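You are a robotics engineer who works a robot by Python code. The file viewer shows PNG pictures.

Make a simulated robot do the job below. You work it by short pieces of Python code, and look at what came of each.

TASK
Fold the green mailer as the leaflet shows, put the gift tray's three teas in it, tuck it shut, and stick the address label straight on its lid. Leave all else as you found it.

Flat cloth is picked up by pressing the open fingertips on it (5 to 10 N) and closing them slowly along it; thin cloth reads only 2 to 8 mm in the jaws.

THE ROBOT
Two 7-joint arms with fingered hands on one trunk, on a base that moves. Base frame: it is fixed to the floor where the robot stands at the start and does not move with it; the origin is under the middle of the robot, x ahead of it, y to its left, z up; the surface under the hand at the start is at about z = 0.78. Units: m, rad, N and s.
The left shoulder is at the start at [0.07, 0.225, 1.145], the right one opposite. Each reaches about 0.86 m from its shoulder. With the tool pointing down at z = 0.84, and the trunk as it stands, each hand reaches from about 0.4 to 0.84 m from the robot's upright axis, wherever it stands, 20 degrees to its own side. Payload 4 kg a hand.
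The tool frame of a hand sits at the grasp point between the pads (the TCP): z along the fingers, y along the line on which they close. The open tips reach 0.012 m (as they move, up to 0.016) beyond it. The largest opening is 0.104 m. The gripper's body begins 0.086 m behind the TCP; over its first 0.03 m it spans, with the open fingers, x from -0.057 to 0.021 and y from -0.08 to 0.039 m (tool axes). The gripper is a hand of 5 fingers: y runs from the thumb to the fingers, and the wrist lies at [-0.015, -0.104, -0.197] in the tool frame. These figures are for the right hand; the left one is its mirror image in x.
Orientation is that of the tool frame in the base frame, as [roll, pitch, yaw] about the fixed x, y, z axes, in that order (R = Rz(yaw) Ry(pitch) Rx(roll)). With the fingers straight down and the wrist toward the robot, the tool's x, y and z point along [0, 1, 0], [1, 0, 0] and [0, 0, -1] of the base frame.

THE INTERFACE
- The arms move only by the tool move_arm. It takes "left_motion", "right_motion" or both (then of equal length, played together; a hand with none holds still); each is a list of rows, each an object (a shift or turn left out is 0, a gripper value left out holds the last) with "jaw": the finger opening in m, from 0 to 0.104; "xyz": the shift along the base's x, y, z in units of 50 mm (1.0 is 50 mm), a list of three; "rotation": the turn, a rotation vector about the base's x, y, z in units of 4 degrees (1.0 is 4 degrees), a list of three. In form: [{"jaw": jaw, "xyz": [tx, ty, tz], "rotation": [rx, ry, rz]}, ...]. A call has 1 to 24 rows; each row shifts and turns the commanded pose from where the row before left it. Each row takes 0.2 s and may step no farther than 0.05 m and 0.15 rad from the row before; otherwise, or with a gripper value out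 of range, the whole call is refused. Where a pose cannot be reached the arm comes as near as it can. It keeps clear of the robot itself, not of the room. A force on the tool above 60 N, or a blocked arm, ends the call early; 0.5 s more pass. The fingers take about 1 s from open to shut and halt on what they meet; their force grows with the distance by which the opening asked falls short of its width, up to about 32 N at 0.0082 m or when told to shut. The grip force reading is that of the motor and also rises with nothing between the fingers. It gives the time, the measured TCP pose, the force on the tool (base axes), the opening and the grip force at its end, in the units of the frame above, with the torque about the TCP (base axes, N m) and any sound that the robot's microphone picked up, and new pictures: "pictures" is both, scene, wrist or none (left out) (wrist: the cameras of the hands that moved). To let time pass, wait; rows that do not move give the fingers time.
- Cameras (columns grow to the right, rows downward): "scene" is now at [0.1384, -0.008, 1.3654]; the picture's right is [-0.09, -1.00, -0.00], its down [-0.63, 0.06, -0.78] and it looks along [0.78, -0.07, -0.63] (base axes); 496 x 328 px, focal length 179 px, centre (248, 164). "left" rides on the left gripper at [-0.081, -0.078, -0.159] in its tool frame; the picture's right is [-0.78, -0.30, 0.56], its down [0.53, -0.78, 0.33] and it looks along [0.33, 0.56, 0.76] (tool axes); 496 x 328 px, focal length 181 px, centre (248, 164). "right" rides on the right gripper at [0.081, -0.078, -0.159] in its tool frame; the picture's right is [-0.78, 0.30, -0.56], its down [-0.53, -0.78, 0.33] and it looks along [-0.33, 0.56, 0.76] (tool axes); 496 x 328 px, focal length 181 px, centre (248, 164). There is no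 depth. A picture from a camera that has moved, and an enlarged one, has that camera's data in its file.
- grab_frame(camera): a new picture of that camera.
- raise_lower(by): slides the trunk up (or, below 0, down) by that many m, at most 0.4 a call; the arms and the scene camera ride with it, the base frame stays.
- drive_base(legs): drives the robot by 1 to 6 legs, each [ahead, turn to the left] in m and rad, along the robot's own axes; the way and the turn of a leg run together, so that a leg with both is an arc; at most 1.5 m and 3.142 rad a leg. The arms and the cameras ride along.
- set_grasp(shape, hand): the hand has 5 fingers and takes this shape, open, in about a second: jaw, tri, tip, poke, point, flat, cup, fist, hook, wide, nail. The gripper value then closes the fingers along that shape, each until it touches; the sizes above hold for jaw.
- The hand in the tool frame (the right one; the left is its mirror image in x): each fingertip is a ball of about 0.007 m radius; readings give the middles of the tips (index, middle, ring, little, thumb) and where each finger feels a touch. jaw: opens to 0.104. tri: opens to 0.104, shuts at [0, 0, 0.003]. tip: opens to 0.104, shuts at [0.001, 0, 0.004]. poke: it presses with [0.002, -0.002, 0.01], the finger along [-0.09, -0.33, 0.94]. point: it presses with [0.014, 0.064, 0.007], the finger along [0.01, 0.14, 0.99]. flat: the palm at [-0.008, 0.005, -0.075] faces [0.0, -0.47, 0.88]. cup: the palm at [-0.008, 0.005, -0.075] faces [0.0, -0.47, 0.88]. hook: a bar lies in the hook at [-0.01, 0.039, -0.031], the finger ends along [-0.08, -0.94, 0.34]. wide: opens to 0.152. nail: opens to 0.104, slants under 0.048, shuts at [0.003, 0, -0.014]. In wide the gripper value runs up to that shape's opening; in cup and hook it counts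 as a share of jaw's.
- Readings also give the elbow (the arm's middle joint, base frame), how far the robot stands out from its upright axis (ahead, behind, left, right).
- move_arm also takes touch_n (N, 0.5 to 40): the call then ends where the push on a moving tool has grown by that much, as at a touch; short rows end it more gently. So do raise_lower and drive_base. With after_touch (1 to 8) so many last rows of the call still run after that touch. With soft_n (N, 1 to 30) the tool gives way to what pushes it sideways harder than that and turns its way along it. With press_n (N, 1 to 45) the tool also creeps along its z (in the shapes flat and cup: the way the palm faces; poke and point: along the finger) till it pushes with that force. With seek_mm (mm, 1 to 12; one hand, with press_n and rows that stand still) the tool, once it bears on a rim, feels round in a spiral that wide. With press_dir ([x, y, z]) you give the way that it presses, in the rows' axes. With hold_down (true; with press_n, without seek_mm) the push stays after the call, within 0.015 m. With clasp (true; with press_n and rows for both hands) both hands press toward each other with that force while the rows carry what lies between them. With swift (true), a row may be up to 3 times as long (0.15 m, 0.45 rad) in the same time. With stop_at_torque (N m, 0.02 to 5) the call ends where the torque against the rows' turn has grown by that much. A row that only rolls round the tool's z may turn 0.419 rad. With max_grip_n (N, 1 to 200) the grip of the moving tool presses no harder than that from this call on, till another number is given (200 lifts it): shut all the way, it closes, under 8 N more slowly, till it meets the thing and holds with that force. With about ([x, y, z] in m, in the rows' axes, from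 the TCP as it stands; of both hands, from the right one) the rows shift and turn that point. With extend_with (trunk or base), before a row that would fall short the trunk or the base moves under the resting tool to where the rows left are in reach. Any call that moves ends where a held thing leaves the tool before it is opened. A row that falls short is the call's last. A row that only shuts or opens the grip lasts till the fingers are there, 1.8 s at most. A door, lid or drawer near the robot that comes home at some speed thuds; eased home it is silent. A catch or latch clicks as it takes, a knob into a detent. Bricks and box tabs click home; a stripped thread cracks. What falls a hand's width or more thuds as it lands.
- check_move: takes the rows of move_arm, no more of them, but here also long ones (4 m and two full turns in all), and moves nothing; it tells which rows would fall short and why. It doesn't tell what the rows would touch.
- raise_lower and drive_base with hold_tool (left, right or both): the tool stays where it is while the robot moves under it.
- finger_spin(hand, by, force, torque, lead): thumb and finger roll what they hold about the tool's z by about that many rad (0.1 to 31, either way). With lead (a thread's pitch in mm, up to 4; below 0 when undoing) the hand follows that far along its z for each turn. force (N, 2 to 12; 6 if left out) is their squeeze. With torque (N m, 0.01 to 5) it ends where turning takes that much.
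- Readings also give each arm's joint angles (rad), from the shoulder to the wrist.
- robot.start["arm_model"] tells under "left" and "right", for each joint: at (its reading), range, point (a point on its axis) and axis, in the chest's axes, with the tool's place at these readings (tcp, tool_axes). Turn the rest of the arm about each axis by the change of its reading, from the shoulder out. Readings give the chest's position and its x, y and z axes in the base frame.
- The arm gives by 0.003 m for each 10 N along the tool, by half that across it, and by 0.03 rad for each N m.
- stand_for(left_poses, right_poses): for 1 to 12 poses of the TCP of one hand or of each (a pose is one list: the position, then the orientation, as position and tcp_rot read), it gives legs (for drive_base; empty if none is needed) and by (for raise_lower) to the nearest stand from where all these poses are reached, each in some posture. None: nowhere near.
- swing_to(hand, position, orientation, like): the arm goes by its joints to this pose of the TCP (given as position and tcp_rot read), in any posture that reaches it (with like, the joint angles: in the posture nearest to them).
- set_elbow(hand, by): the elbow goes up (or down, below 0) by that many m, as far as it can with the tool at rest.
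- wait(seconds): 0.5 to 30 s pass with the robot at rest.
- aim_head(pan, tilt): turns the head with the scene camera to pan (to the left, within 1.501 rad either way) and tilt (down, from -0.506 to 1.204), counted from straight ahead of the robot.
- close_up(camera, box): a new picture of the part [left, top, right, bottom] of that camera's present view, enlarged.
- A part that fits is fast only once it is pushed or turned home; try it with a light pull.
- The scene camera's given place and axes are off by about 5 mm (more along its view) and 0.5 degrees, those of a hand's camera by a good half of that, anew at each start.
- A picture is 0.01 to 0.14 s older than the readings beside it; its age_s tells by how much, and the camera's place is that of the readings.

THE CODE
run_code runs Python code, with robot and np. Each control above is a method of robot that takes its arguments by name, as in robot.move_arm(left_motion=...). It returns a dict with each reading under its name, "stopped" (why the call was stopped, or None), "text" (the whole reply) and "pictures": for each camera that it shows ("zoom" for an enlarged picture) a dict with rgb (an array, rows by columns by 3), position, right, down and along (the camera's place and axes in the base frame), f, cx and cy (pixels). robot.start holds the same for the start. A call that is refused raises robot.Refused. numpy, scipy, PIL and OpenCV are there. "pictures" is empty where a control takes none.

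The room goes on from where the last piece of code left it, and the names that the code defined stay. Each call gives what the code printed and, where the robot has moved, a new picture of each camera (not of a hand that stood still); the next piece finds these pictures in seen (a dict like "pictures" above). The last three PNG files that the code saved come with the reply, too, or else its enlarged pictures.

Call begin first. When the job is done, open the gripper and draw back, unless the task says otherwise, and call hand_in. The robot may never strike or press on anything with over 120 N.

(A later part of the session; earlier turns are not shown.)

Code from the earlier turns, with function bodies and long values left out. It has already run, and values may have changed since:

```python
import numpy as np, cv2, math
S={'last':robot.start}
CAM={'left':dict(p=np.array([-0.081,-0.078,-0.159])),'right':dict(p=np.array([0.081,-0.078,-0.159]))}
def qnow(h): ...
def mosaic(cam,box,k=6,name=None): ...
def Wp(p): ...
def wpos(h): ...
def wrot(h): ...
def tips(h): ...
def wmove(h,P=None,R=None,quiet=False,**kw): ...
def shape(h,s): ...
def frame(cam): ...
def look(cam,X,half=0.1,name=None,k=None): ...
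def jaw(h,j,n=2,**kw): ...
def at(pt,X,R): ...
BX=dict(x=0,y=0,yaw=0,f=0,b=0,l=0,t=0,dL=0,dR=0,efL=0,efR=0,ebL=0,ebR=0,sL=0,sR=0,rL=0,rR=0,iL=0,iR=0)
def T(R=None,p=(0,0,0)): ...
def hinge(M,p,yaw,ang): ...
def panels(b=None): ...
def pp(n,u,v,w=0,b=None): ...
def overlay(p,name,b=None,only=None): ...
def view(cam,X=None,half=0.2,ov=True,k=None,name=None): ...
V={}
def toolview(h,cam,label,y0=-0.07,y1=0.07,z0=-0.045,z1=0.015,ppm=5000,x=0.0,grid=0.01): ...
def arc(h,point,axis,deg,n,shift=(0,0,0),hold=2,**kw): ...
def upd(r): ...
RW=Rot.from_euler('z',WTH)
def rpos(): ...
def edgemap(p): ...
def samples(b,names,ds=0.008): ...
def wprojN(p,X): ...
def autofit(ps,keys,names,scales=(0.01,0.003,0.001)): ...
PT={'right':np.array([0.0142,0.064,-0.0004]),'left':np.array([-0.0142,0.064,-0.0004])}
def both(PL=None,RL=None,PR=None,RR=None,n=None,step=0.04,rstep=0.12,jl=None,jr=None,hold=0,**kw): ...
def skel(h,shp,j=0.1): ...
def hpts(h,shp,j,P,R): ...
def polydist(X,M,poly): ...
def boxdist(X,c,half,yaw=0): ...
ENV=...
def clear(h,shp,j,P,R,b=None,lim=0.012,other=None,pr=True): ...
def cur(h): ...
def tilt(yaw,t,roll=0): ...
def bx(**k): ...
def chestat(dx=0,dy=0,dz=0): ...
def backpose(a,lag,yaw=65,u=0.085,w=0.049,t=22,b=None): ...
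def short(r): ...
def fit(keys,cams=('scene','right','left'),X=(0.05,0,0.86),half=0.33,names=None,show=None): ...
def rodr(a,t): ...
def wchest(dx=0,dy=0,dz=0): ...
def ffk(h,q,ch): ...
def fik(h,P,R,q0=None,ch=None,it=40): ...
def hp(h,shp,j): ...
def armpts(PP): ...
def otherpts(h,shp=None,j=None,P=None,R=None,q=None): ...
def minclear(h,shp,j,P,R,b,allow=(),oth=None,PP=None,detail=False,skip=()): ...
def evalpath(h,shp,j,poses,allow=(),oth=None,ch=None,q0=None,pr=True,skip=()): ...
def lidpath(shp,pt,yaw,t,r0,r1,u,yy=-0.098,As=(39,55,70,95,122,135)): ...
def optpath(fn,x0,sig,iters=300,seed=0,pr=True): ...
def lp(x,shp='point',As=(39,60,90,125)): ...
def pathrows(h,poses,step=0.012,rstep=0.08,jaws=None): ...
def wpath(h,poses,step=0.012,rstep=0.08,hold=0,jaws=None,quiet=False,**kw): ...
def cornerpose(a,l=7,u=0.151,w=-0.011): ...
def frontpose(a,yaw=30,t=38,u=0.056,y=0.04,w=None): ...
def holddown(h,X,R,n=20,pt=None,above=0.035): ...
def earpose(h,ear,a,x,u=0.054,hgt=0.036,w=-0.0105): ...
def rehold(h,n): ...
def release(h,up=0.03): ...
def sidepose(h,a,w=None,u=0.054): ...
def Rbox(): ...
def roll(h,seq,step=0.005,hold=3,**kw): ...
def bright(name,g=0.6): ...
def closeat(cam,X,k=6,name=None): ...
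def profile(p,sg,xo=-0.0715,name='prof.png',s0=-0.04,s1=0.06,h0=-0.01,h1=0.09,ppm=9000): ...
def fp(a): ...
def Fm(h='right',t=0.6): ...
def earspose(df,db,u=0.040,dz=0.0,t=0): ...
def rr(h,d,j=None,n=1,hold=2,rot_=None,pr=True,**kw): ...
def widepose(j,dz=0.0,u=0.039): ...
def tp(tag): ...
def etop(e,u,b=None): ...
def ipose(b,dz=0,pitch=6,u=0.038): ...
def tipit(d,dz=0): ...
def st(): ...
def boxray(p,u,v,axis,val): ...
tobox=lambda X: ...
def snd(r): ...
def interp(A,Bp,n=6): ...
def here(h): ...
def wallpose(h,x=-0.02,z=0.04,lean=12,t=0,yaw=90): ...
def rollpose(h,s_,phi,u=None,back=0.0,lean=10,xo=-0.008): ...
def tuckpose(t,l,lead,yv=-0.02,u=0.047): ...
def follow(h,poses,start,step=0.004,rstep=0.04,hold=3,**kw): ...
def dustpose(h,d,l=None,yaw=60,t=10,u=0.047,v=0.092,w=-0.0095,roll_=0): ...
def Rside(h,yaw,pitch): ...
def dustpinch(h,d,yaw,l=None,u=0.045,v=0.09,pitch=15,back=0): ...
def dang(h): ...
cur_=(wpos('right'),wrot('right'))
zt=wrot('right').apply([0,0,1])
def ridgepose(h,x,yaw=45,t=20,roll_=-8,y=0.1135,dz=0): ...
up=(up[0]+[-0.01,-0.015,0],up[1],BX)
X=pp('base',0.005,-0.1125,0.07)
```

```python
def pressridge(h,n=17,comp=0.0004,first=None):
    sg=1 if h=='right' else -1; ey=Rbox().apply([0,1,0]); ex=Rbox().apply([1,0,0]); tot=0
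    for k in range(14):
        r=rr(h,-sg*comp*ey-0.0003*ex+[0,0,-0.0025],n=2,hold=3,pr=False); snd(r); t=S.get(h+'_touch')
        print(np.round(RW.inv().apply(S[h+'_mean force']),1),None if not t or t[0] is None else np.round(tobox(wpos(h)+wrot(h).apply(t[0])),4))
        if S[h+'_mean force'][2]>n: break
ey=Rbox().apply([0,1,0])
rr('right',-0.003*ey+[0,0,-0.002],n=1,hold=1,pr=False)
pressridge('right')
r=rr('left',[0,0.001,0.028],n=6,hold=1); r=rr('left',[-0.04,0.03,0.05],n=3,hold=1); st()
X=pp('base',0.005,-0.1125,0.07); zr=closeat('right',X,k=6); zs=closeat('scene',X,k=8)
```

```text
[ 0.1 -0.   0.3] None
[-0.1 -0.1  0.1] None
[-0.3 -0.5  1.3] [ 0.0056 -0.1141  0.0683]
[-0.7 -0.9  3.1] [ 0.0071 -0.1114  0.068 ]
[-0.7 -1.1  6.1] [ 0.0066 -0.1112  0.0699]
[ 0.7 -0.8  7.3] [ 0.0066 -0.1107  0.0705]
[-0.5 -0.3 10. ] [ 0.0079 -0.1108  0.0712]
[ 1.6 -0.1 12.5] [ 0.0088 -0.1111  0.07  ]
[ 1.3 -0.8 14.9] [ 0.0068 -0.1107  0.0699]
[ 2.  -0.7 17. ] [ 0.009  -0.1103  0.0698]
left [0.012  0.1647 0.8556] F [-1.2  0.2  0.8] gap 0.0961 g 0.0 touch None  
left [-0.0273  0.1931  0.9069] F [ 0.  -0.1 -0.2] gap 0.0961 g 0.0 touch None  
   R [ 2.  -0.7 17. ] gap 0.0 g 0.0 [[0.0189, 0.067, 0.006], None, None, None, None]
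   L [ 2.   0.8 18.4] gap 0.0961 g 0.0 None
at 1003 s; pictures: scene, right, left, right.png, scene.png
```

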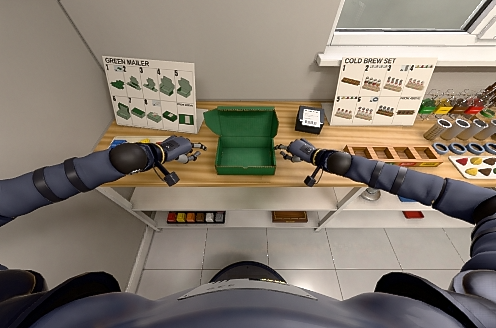

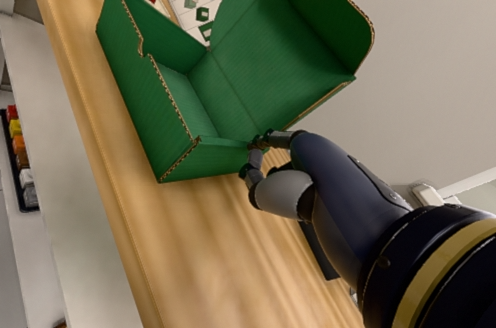

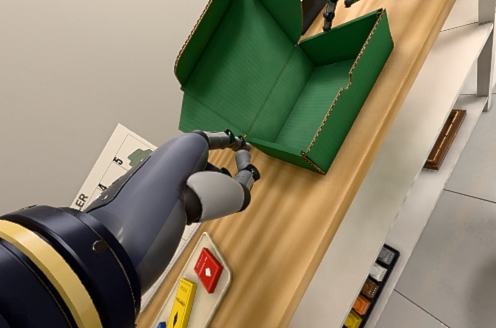

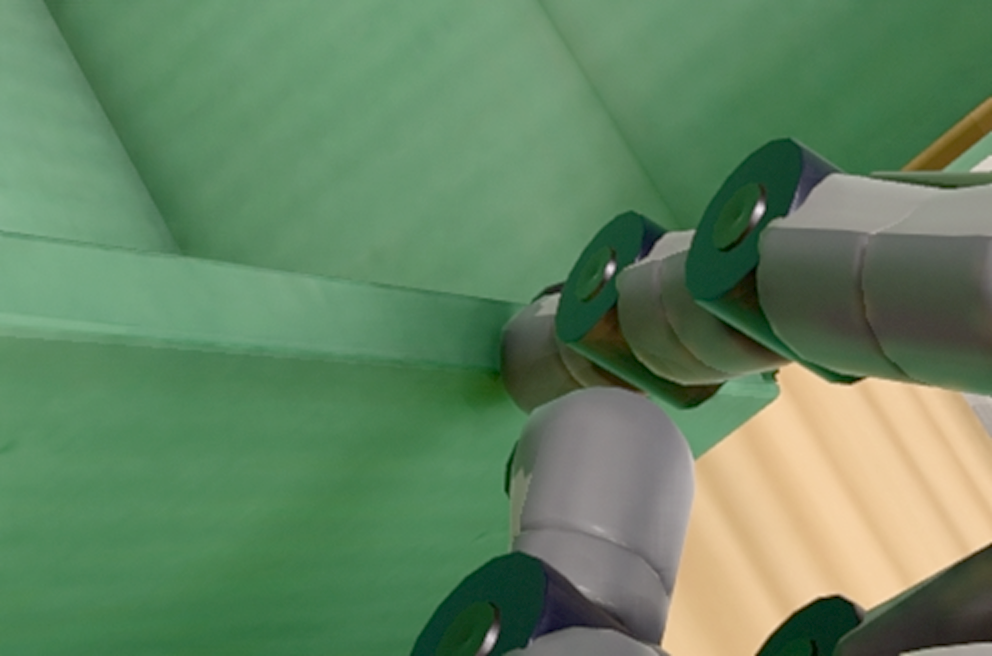

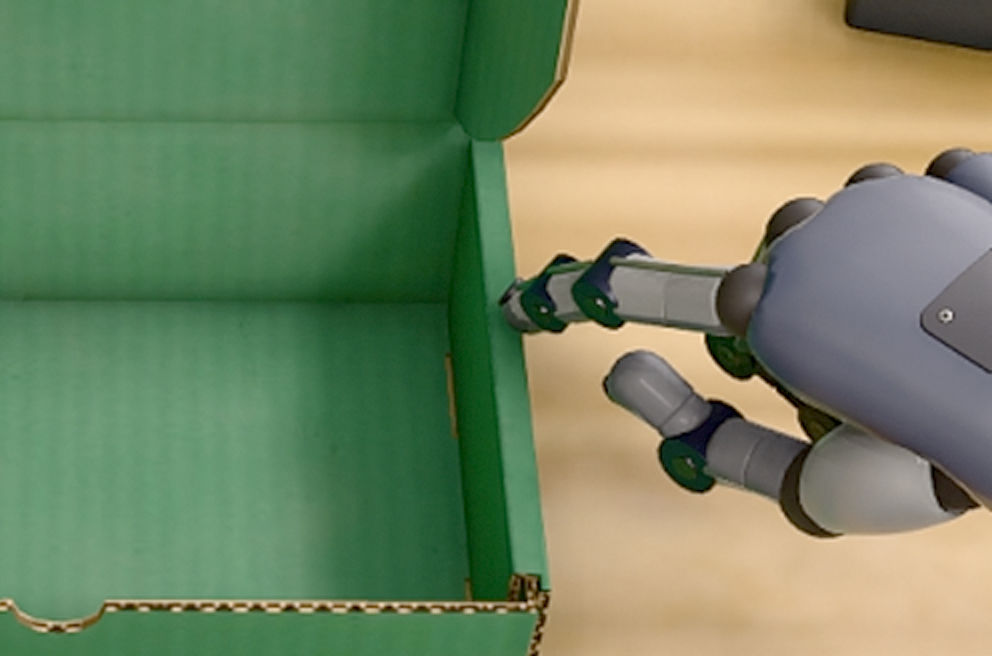

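```python
shape('left','tri'); jaw('left',0.036,3)
fit(['x','y','yaw','l','dL'],cams=('scene','left','right'),show=[],half=0.33,X=(0.08,0,0.92))
dps=[dustpinch('left',*a,pitch=25) for a in ((0,68),(20,60),(40,50),(65,36),(90,21),(115,6))]
pre=dustpinch('left',0,68,back=0.04,pitch=25); oth=otherpts('right')
a=(np.array([0.04,0.22,0.96]),Rside('left',55,35),BX)
rows=pathrows('left',[a,pre]+dps,step=0.05,rstep=0.15); print(len(rows),robot.check_move(left_motion=rows[:24])['text'])
w=evalpath('left','tri',0.036,interp(here('left'),a,3)+interp(a,pre,3)+[dps[0]],oth=oth)
evalpath('left','tri',0.004,dps[-2:],allow=[('index','dL'),('middle','dL'),('thumb','dL')],oth=oth)
if w>0.005:
    wpath('left',[a,pre],step=0.02,rstep=0.08,hold=3); wpath('left',[dps[0]],step=0.01,hold=2); st()
    view('left',dps[0][0],half=0.12,ov=True); view('scene',half=0.33,X=(0.08,0,0.92)); view('right',dps[0][0],half=0.15,ov=False)
```

```text
{'x': 0.0702, 'y': 0.0015, 'yaw': -0.4456, 'l': 0.7817, 'dL': -1.1108} inliers 0.55
24 every row is in reach
left fingertips at the last pose, as now bent (base frame): [[0.666, 0.006, 0.948], [0.659, 0.009, 0.932], [0.591, 0.005, 0.942], [0.58, 0.009, 0.935], [0.64, -0.039, 0.94]]
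[-0.005  0.202  0.924] q [ 0.74  1.21 -1.07  2.17  0.53 -0.68  1.11] e 0.0001 ['index-rL 100', 'index-sL 100', 'index-efL 104', 'thumb-f 105']
[0.018 0.211 0.942] q [ 0.57  1.2  -0.9   2.14  0.4  -0.65  1.64] e 0.0001 ['thumb-sL 112', 'thumb-rL 112', 'thumb-f 115', 'thumb-efL 116']
[0.04 0.22 0.96] q [ 0.39  1.11 -0.68  2.13  0.31 -0.75  2.09] e 0.0001 ['index-dL 107', 'thumb-rL 130', 'thumb-sL 130', 'thumb-efL 134']
[0.074 0.209 0.959] q [ 0.51  1.05 -0.76  1.98  0.41 -0.6   1.99] e 0.0002 ['index-dL 72', 'index-leaflet 111', 'index-l 117', 'thumb-t 119']
[0.107 0.198 0.958] q [ 0.65  1.   -0.89  1.82  0.55 -0.44  1.87] e 0.0000 ['index-dL 40', 'middle-leaflet 76', 'index-l 93', 'thumb-t 98']
[0.141 0.187 0.957] q [ 0.84  0.95 -1.09  1.63  0.77 -0.25  1.71] e 0.0002 ['index-dL 20', 'middle-leaflet 39', 'thumb-l 72', 'thumb-t 83']
[0.154 0.153 0.94 ] q [ 0.8   0.83 -1.04  1.57  0.68 -0.29  1.73] e 0.0000 ['index-dL 11', 'thumb-l 36', 'middle-leaflet 37', 'thumb-t 66']
[0.107 0.107 0.942] q [ 0.32  0.15 -0.6   1.85 -0.66 -1.27  2.23] e 0.0001 ['ring-dL 28', 'index-l 33', 'index-t 55', 'little-rL 69']
[0.111 0.087 0.942] q [ 0.36 -0.09 -0.6   1.66 -0.97 -1.43  2.34] e 0.0002 ['ring-dL 29', 'index-l 30', 'thumb-t 52', 'little-rL 66']
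left P [0.1414 0.1884 0.9559] F [ 0.4 -0.4  0. ] touch None q [ 0.83  0.95 -1.07  1.63  0.82 -0.25  1.66]
left P [0.1538 0.153  0.9425] F [0.4 0.3 0.2] touch None q [ 0.78  0.83 -1.01  1.58  0.71 -0.3   1.68]
   R [ 0.9 -0.6 20. ] gap 0.0 g 0.0 [[0.0183, 0.0675, 0.0047], None, None, None, None]
   L [-0.1  0.   0.1] gap 0.036 g 0.0 None
at 1014 s; pictures: scene, left, left.png, scene.png, right.png
```

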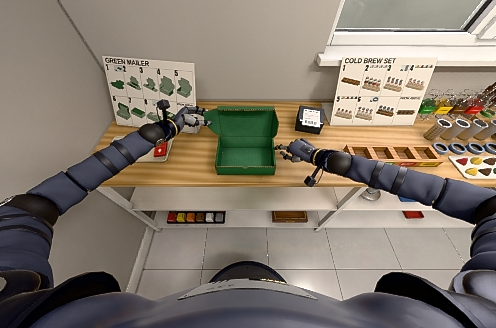

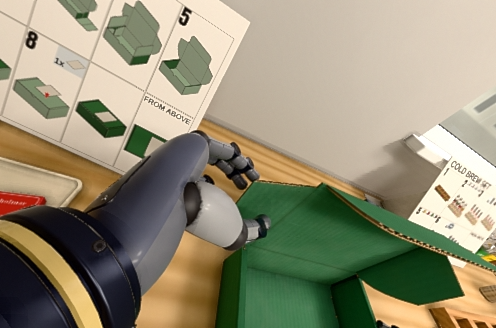

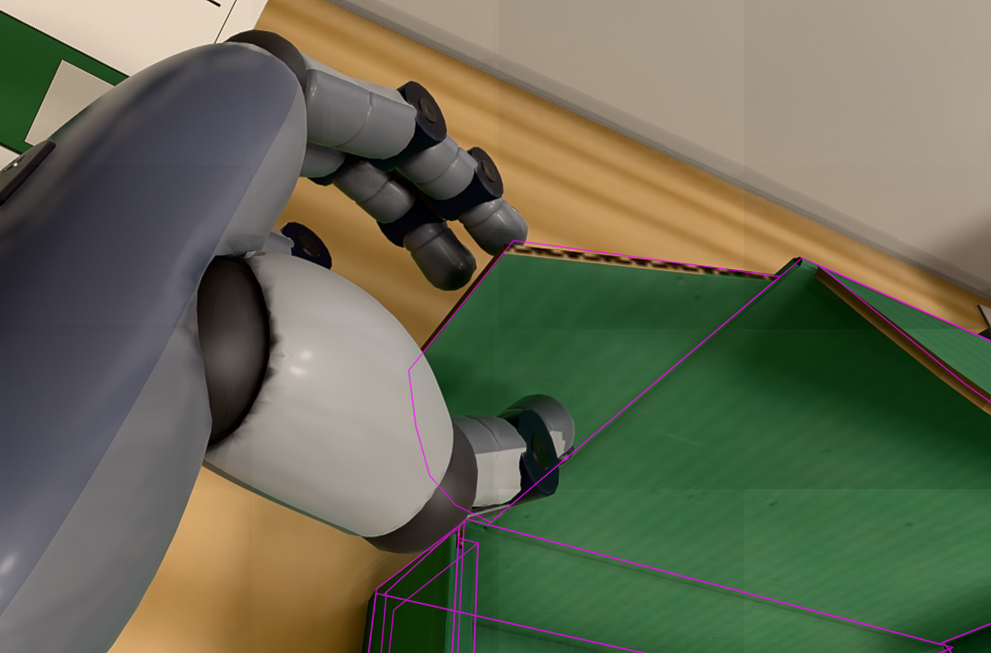

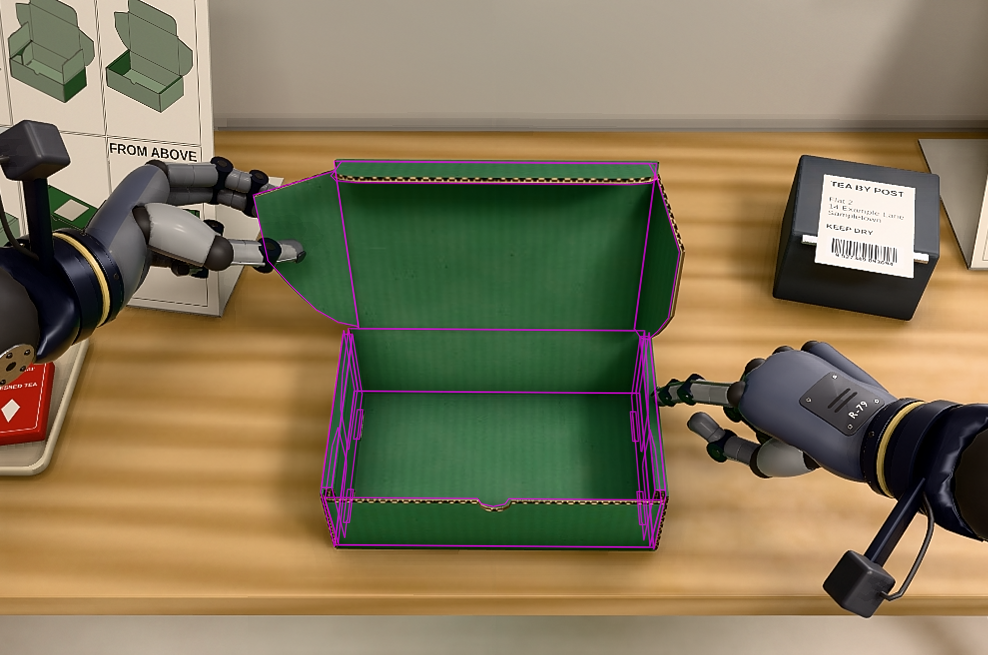

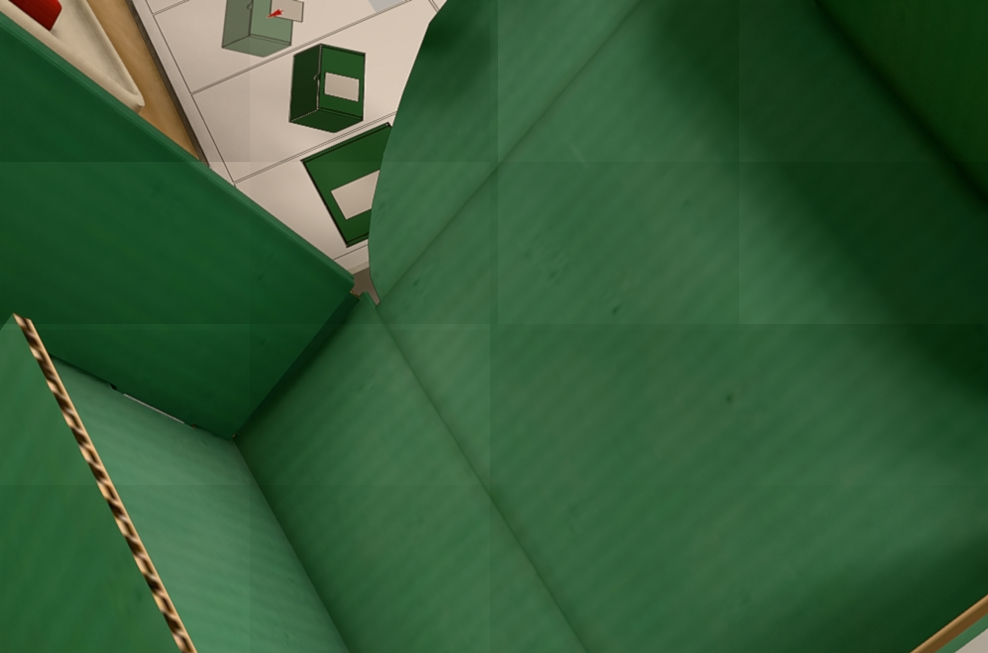

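```python
r=rr('left',[0,-0.002,0],n=1,hold=0,pr=False)
r=rr('left',[0,0,0],j=0.0,n=1,hold=5,pr=False,max_grip_n=14); snd(r); st()
follow('left',dps[1:4],dps[0]); st(); print(dang('left'))
follow('left',dps[4:6],dps[3]); st()
BX.update(dL=105)
fit(['x','y','yaw','l'],cams=('scene','right'),show=[],half=0.33,X=(0.08,0,0.92),names=['f','sR','dR','t'])
print(dang('left')); BX['dL']=dang('left')[0]
overlay(V['scene'],'scene.png'); view('left',wpos('left'),half=0.1)
```

```text
R [ 1.3 -0.5 19.7] gap 0.0 g 0.0 [[0.0187, 0.0679, 0.0056], None, None, None, None]
   L [ 0.1 -0.4 -0. ] gap 0.0008 g 14.0 [[-0.0078, 0.0004, 0.0013], [0.008, 0.0004, 0.0024], None, None, [-0.0004, -0.0031, 0.004]]
left err [-0.0004  0.0028  0.0024] q [ 0.35  0.41 -0.59  1.92 -0.31 -1.05  2.16]
   R [ 0.1 -2.2 19.9] gap 0.096 g 0.1 [[0.0182, 0.0669, 0.0053], None, None, None, None]
   L [0.3 3.9 1.3] gap 0.0005 g 14.0 [[-0.0093, 0.0004, 0.0045], [0.0074, 0.0002, 0.0046], None, None, [0.0001, -0.003, 0.0017]]
(np.float64(64.59261928191695), np.float64(0.0470426051864755), np.float64(0.09235982846344748))
left err [-0.0026  0.0023  0.0018] q [ 0.45  0.02 -0.74  1.66 -0.86 -1.57  2.44]
   R [ 0.2 -4.9 20.5] gap 0.096 g 0.1 [[0.0182, 0.0672, 0.0041], None, None, None, None]
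   L [-0.5  7.5  3.3] gap 0.0 g 14.0 [[-0.01, 0.0025, 0.0055], [0.0024, 0.002, 0.0108], None, None, [-0.0003, -0.0048, -0.002]]
{'x': 0.0723, 'y': -0.0022, 'yaw': -3.6915, 'l': 1.5456} inliers 0.58
(np.float64(104.75040249184148), np.float64(0.0513617857322435), np.float64(0.09197582368208235))
at 1025 s; pictures: scene, right, left, right.png, scene.png, left.png
```

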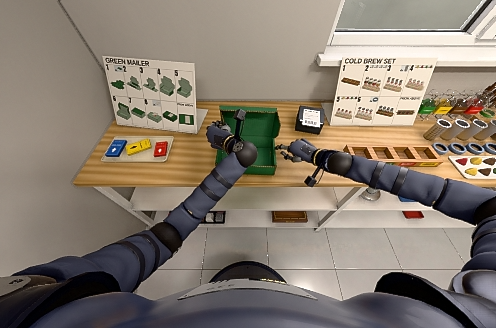

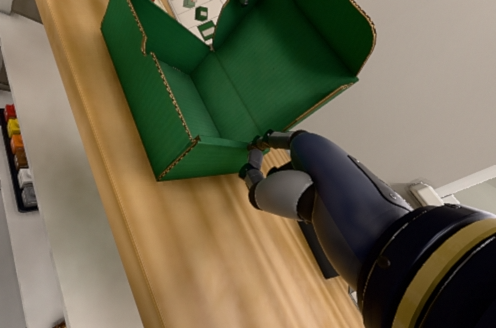

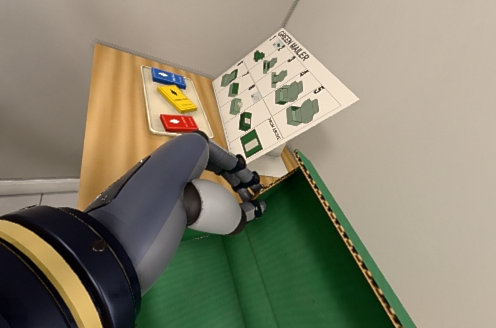

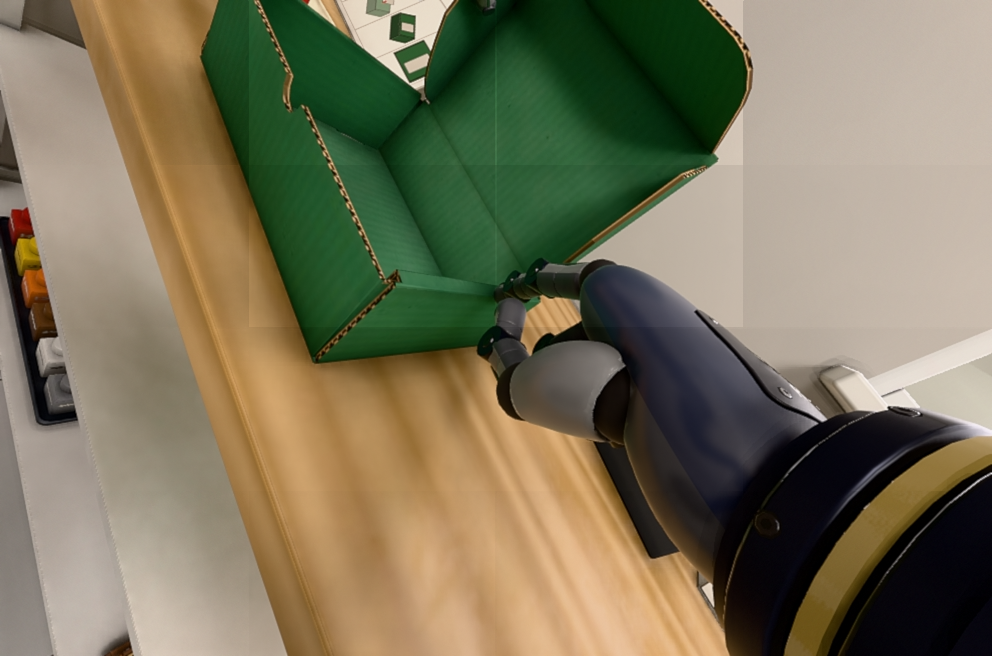

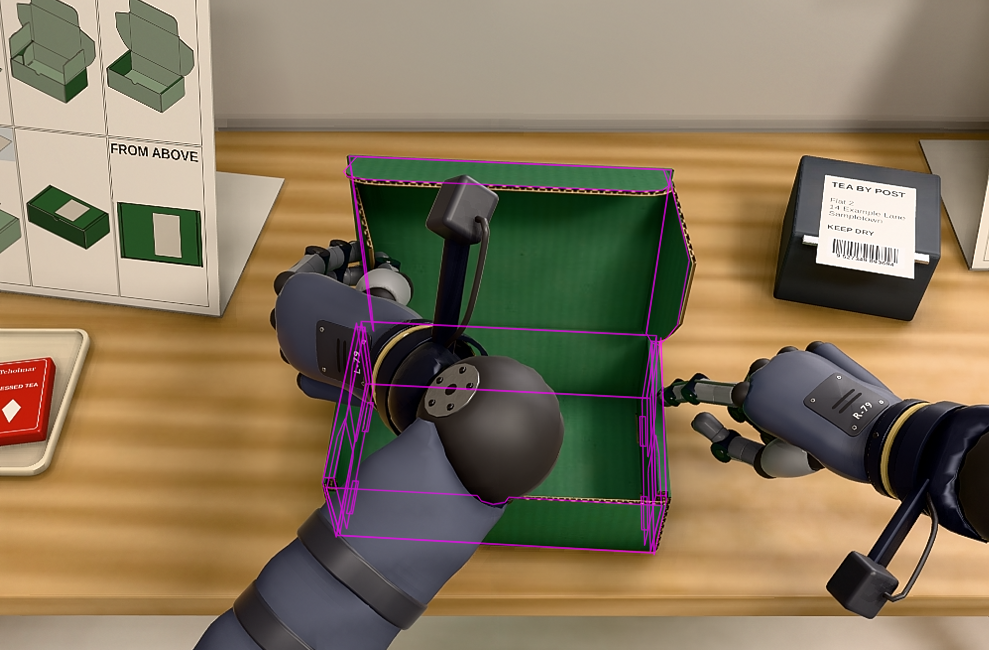

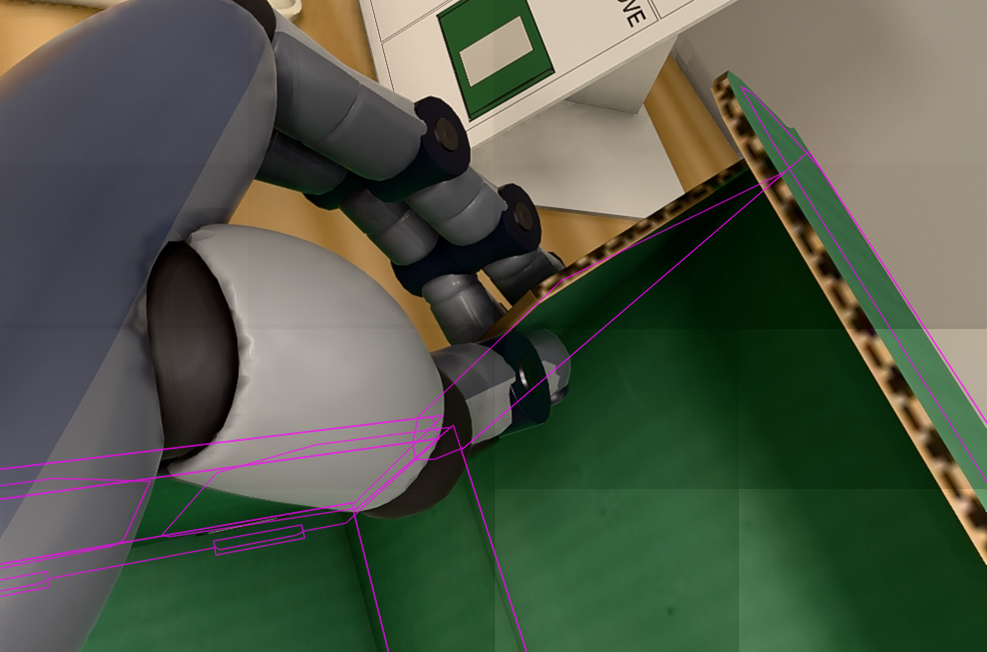

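```python
rr('left',[0.002,-0.0065,0],n=3,hold=2,pr=False); print(dang('left')); st()
cur_=(wpos('left'),wrot('left'))
follow('left',[dustpinch('left',80,22,pitch=25,u=0.05,v=0.092)],cur_); st()
r=rr('left',[0,0,0],j=0.04,n=1,hold=3,pr=False)
zt=wrot('left').apply([0,0,1]); rr('left',-0.045*zt+[0,0.005,0],n=3,hold=0,pr=False)
wmove('left',[0.02,0.26,0.97],tilt(-10,12),step=0.03,rstep=0.1,quiet=True); print(np.round(qnow('left'),2))
r=rr('right',[0.002,0.002,0.028],n=6,hold=0,pr=False); r=rr('right',[-0.04,-0.04,0.05],n=3,hold=1)
BX.update(dL=75)
fit(['x','y','yaw','l','dR','dL','t','f'],cams=('scene','left','right'),show=['scene','right'],half=0.33,X=(0.08,0,0.92))
```

```text
(np.float64(110.70582922909179), np.float64(0.04871531221649339), np.float64(0.09335624274121124))
   R [ 0.2 -6.2 20.7] gap 0.096 g 0.1 [[0.0182, 0.0663, 0.0043], None, None, None, None]
   L [-0.4  8.9  3.9] gap 0.0 g 14.1 [[-0.0109, 0.0027, 0.0061], [0.0038, 0.0032, 0.012], None, None, [-0.0009, -0.0051, -0.0015]]
left err [ 0.0002 -0.0052 -0.0004] q [ 0.39  0.28 -0.69  1.87 -0.53 -1.26  2.29]
   R [-0.6 -6.8 20.6] gap 0.0001 g 0.1 [[0.0193, 0.067, 0.0056], None, None, None, None]
   L [1.1 3.4 0.2] gap 0.0 g 14.5 [[-0.01, 0.0023, 0.0053], [0.0039, 0.0021, 0.0091], None, None, [0.0002, -0.0044, 0.0013]]
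[ 0.75  1.16 -0.82  2.14  0.73 -1.05  0.79]
right [ 0.0027 -0.2079  0.8957] F [-0.2 -0.5  0.8] gap 0.0961 g 0.1 touch None  
{'x': 0.0749, 'y': -0.0004, 'yaw': -3.0836, 'l': 1.4897, 'dR': 77.8178, 'dL': 78.2406, 't': 67.8012, 'f': 84.9597} inliers 0.64
at 1040 s; pictures: scene, right, left, left.png, scene.png, right.png
```

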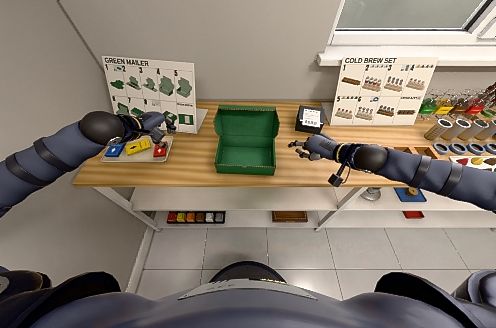

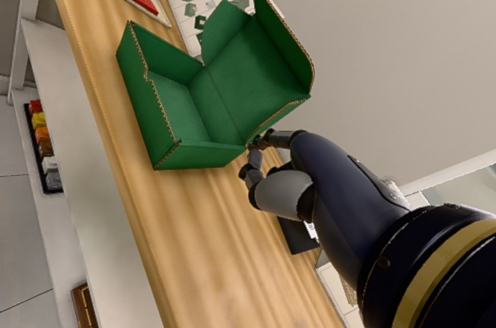

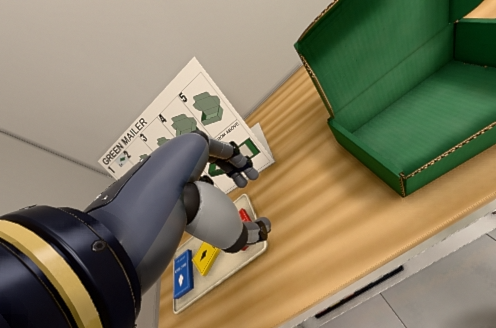

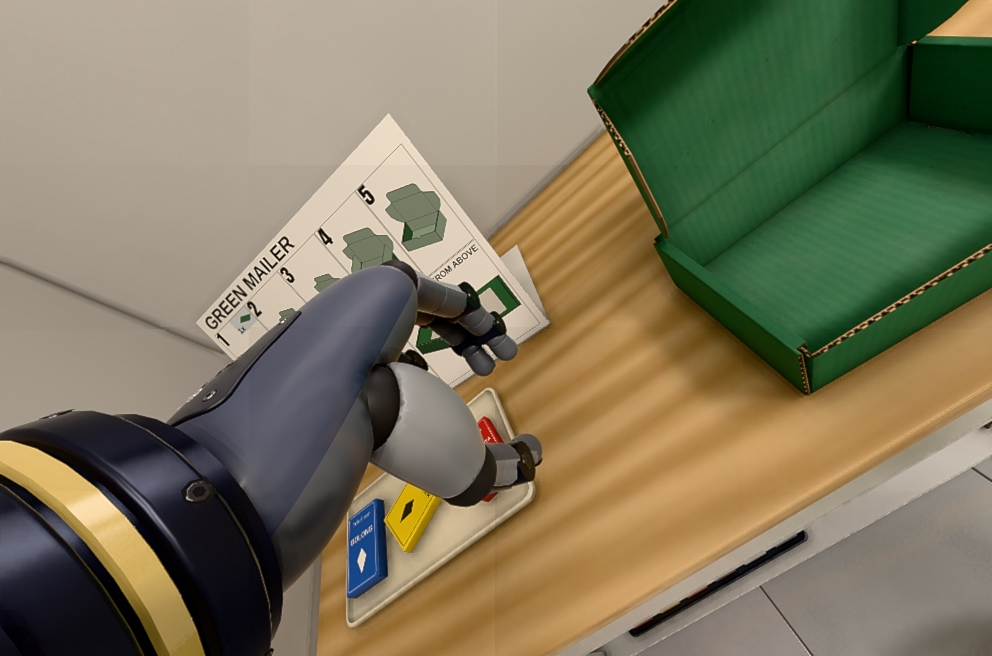

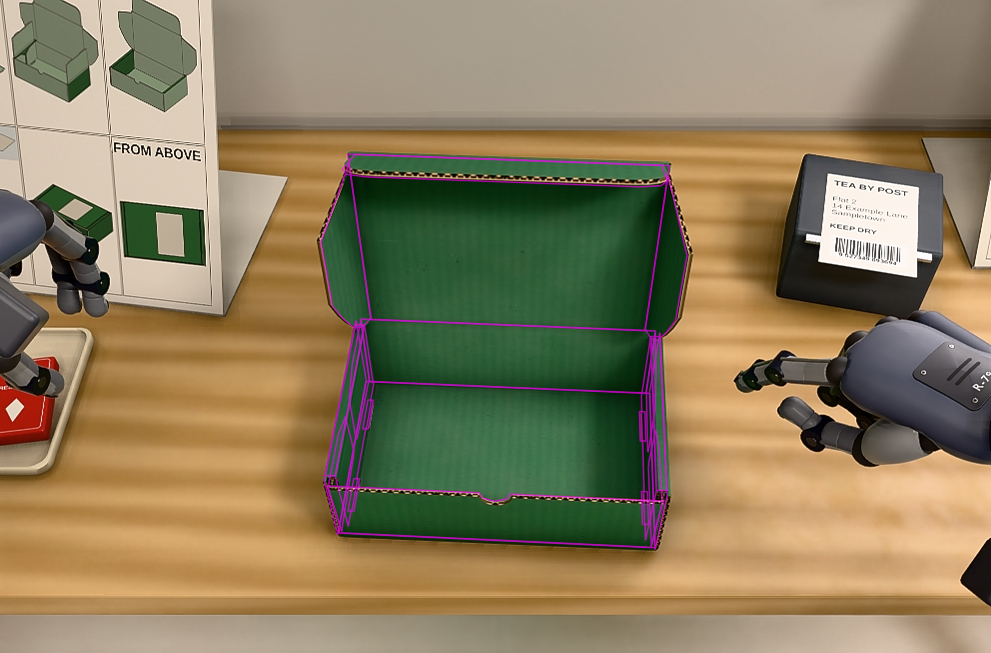

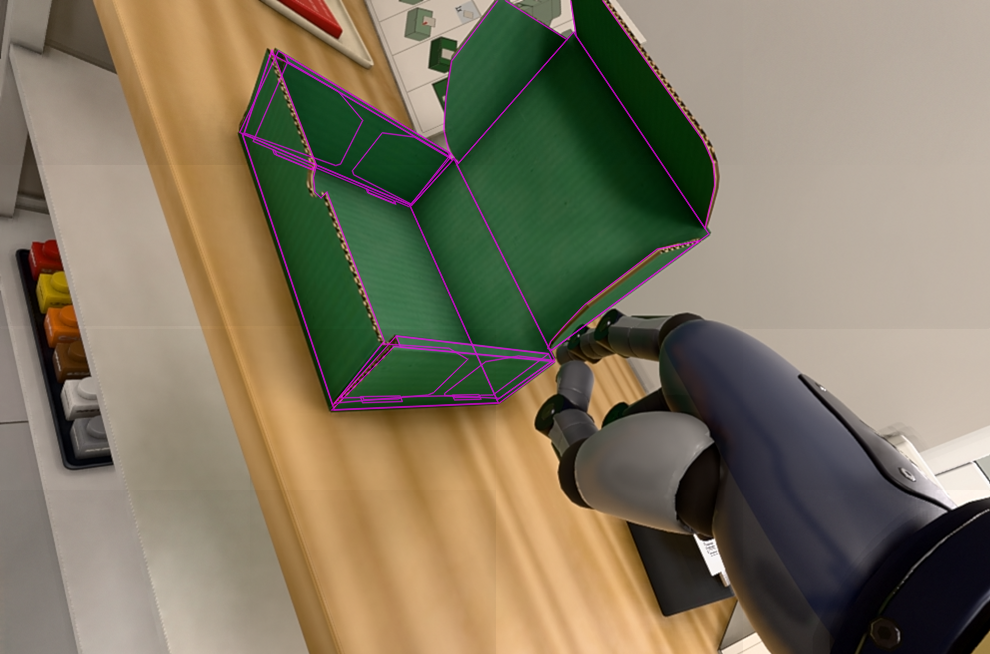

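```python
from PIL import Image
p=frame('scene'); Image.fromarray(p['rgb']).resize((1488,984),Image.LANCZOS).save('s.png')
p=frame('left'); Image.fromarray(p['rgb']).resize((992,656),Image.LANCZOS).save('l.png')
```

```text
at 1040 s; pictures: s.png, l.png
```

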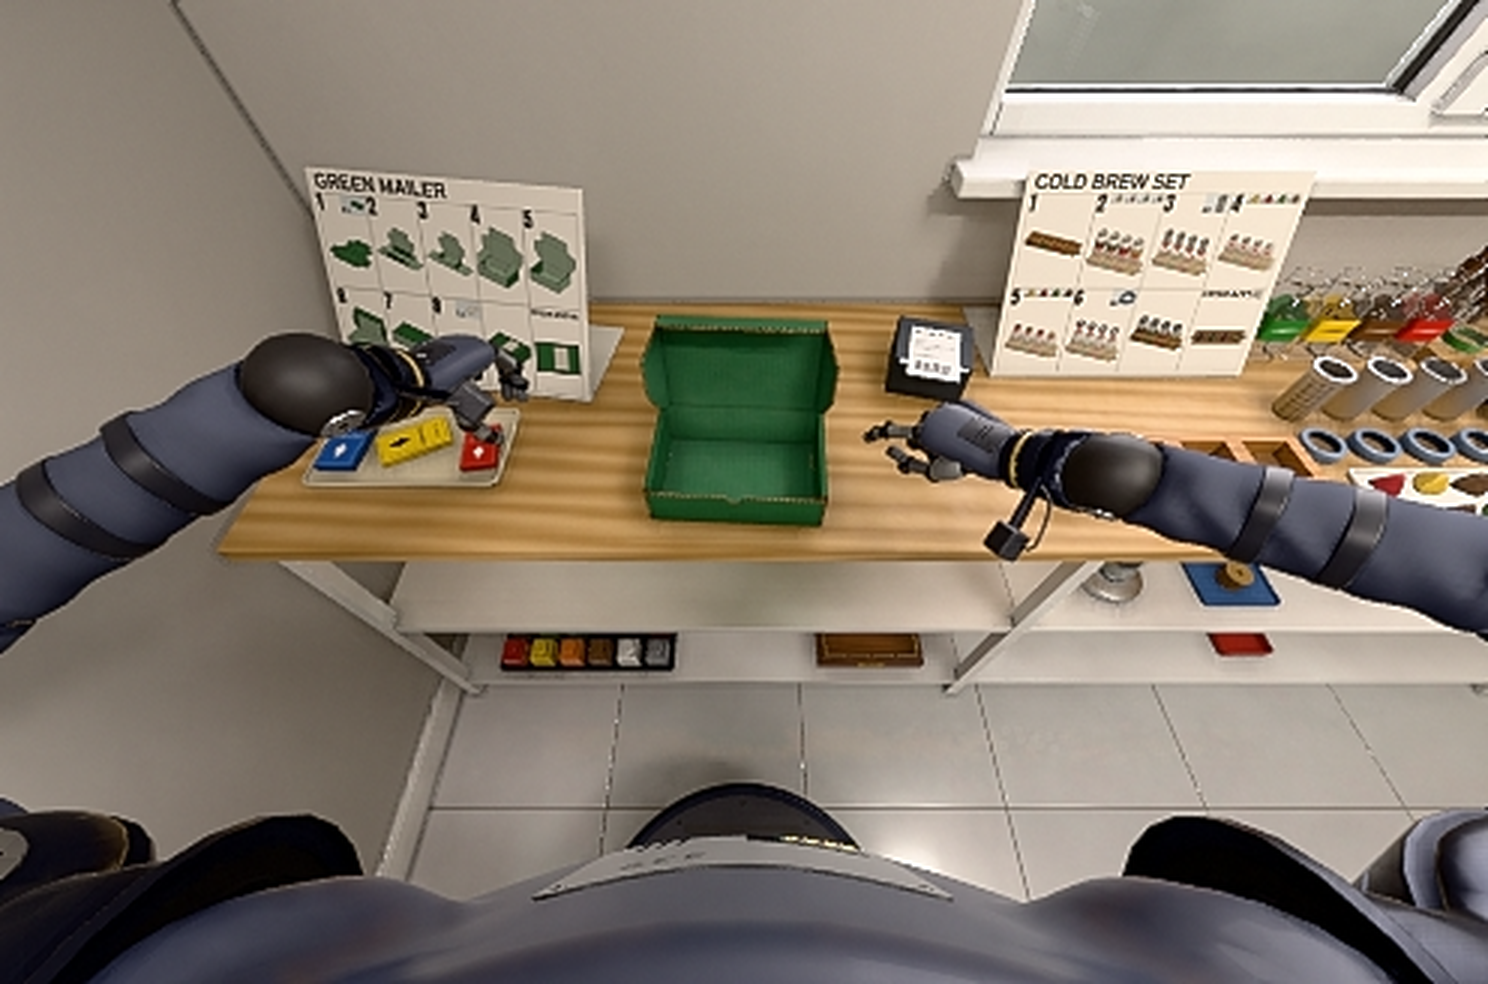

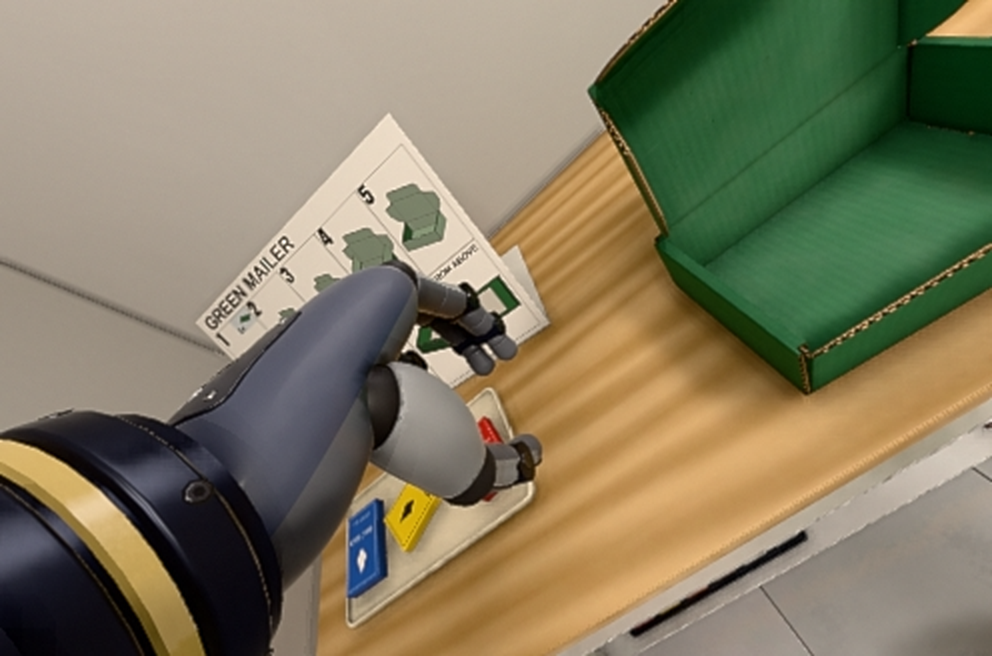

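```python
ps=look('scene',(0.12,0.5,0.8),0.22,'s.png')
pl=look('left',(0.12,0.5,0.8),0.22,'l.png')
print(CAM['left']); print(tips('left'))
```

```text
{'p': array([-0.0832, -0.0758, -0.1598]), 'R': Rotation.from_matrix(array([[-0.7756,  0.5347,  0.3354],
                            [-0.2955, -0.7771,  0.5556],
                            [ 0.5578,  0.3319,  0.7608]]))}
[[ 0.0468  0.2461  0.9682]
 [ 0.0493  0.2639  0.968 ]
 [ 0.0074  0.2869  1.0194]
 [ 0.0065  0.2978  1.0257]
 [-0.0059  0.2632  0.9589]]
at 1040 s; pictures: s.png, l.png
```

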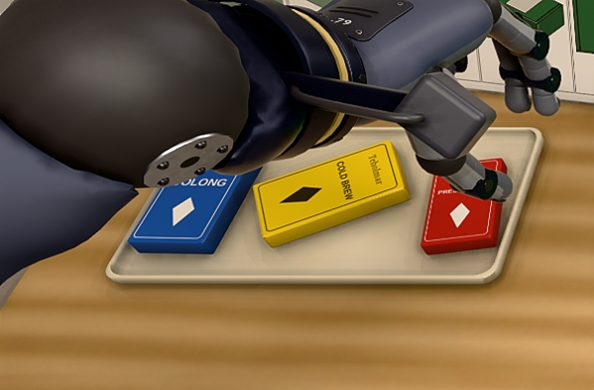

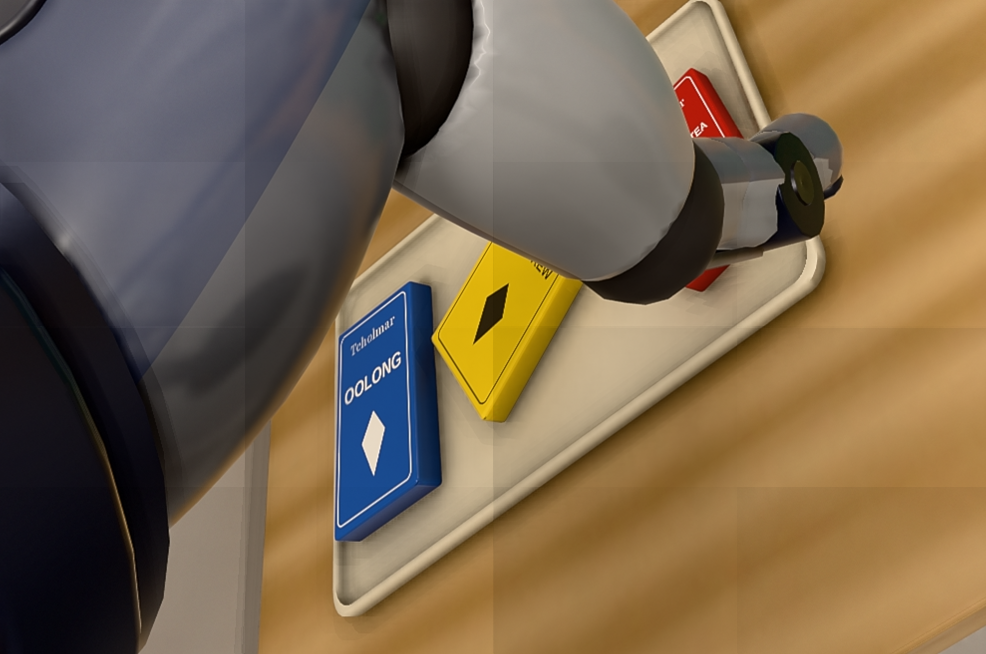

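```python
ENV['lwall']=([0,0.82,1],[2,0.1,1],0)
print(Wp(S['left_elbow']) if 'left_elbow' in S else [k for k in S.keys()])
A=here('left')
Bp=(np.array([0.10,0.50,0.95]),tilt(25,5))
evalpath('left','tri',0.04,interp(A,Bp,6))
```

```text
[-0.3351  0.5171  1.1006]
[0.034 0.299 0.964] q [ 0.74  1.19 -0.81  2.07  0.75 -1.05  0.81] e 0.0000 ['arm-lwall 135', 'middle-leaflet 145', 'thumb-tray 146', 'thumb-table 169']
[0.047 0.339 0.961] q [ 0.75  1.21 -0.79  1.99  0.77 -1.05  0.82] e 0.0000 ['arm-lwall 133', 'thumb-tray 137', 'middle-leaflet 140', 'thumb-table 167']
[0.06  0.38  0.958] q [ 0.76  1.22 -0.79  1.89  0.79 -1.05  0.82] e 0.0000 ['arm-lwall 132', 'thumb-tray 134', 'middle-leaflet 135', 'thumb-table 165']
[0.074 0.42  0.956] q [ 0.78  1.21 -0.78  1.77  0.8  -1.07  0.81] e 0.0000 ['middle-leaflet 130', 'thumb-tray 132', 'arm-lwall 134', 'thumb-table 163']
[0.087 0.46  0.953] q [ 0.81  1.18 -0.78  1.65  0.81 -1.09  0.79] e 0.0000 ['middle-leaflet 126', 'thumb-tray 129', 'arm-lwall 137', 'thumb-table 160']
[0.1  0.5  0.95] q [ 0.86  1.14 -0.78  1.5   0.8  -1.11  0.76] e 0.0001 ['middle-leaflet 123', 'thumb-tray 127', 'arm-lwall 143', 'thumb-table 158']
at 1040 s; pictures: none, as the robot has not moved
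```

```python
wpath('left',[Bp],step=0.025,rstep=0.1,hold=2)
pl1=look('left',(0.11,0.5,0.8),0.2,'l.png')
```

```text
left P [0.0986 0.5033 0.9557] F [-0.2  0.3 -0.6] touch None q [ 0.86  1.15 -0.77  1.5   0.83 -1.11  0.73]
at 1044 s; pictures: scene, left, l.png
```

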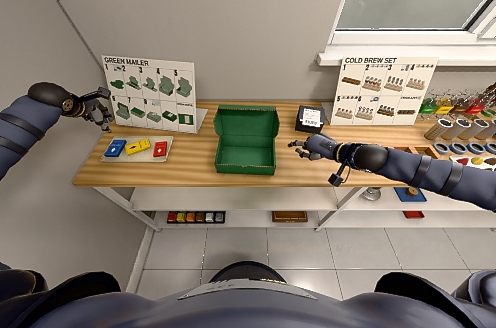

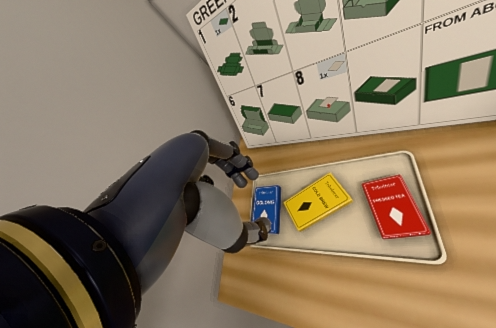

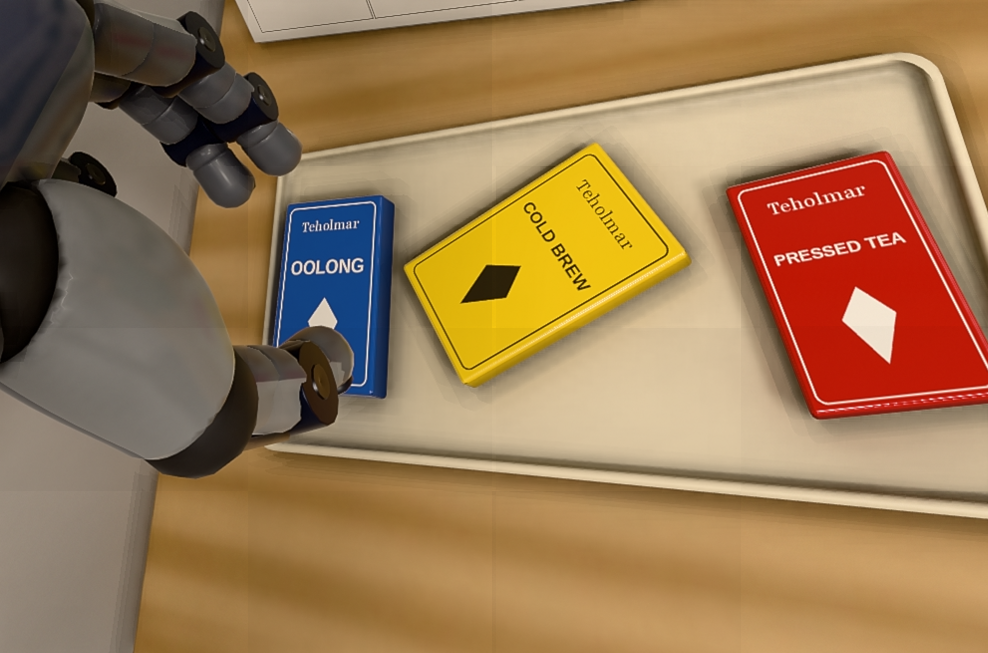

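```python
pl1=mosaic('left',[238,140,458,275],5,'l.png')
ps1=mosaic('scene',[95,126,178,172],6)
Image.fromarray(cv2.resize(ps1['rgb'],None,fx=2,fy=2,interpolation=cv2.INTER_CUBIC)).save('s.png')
pk=mosaic('left',[230,0,496,150],4,'k.png')
```

```text
at 1044 s; pictures: l.png, s.png, k.png
```

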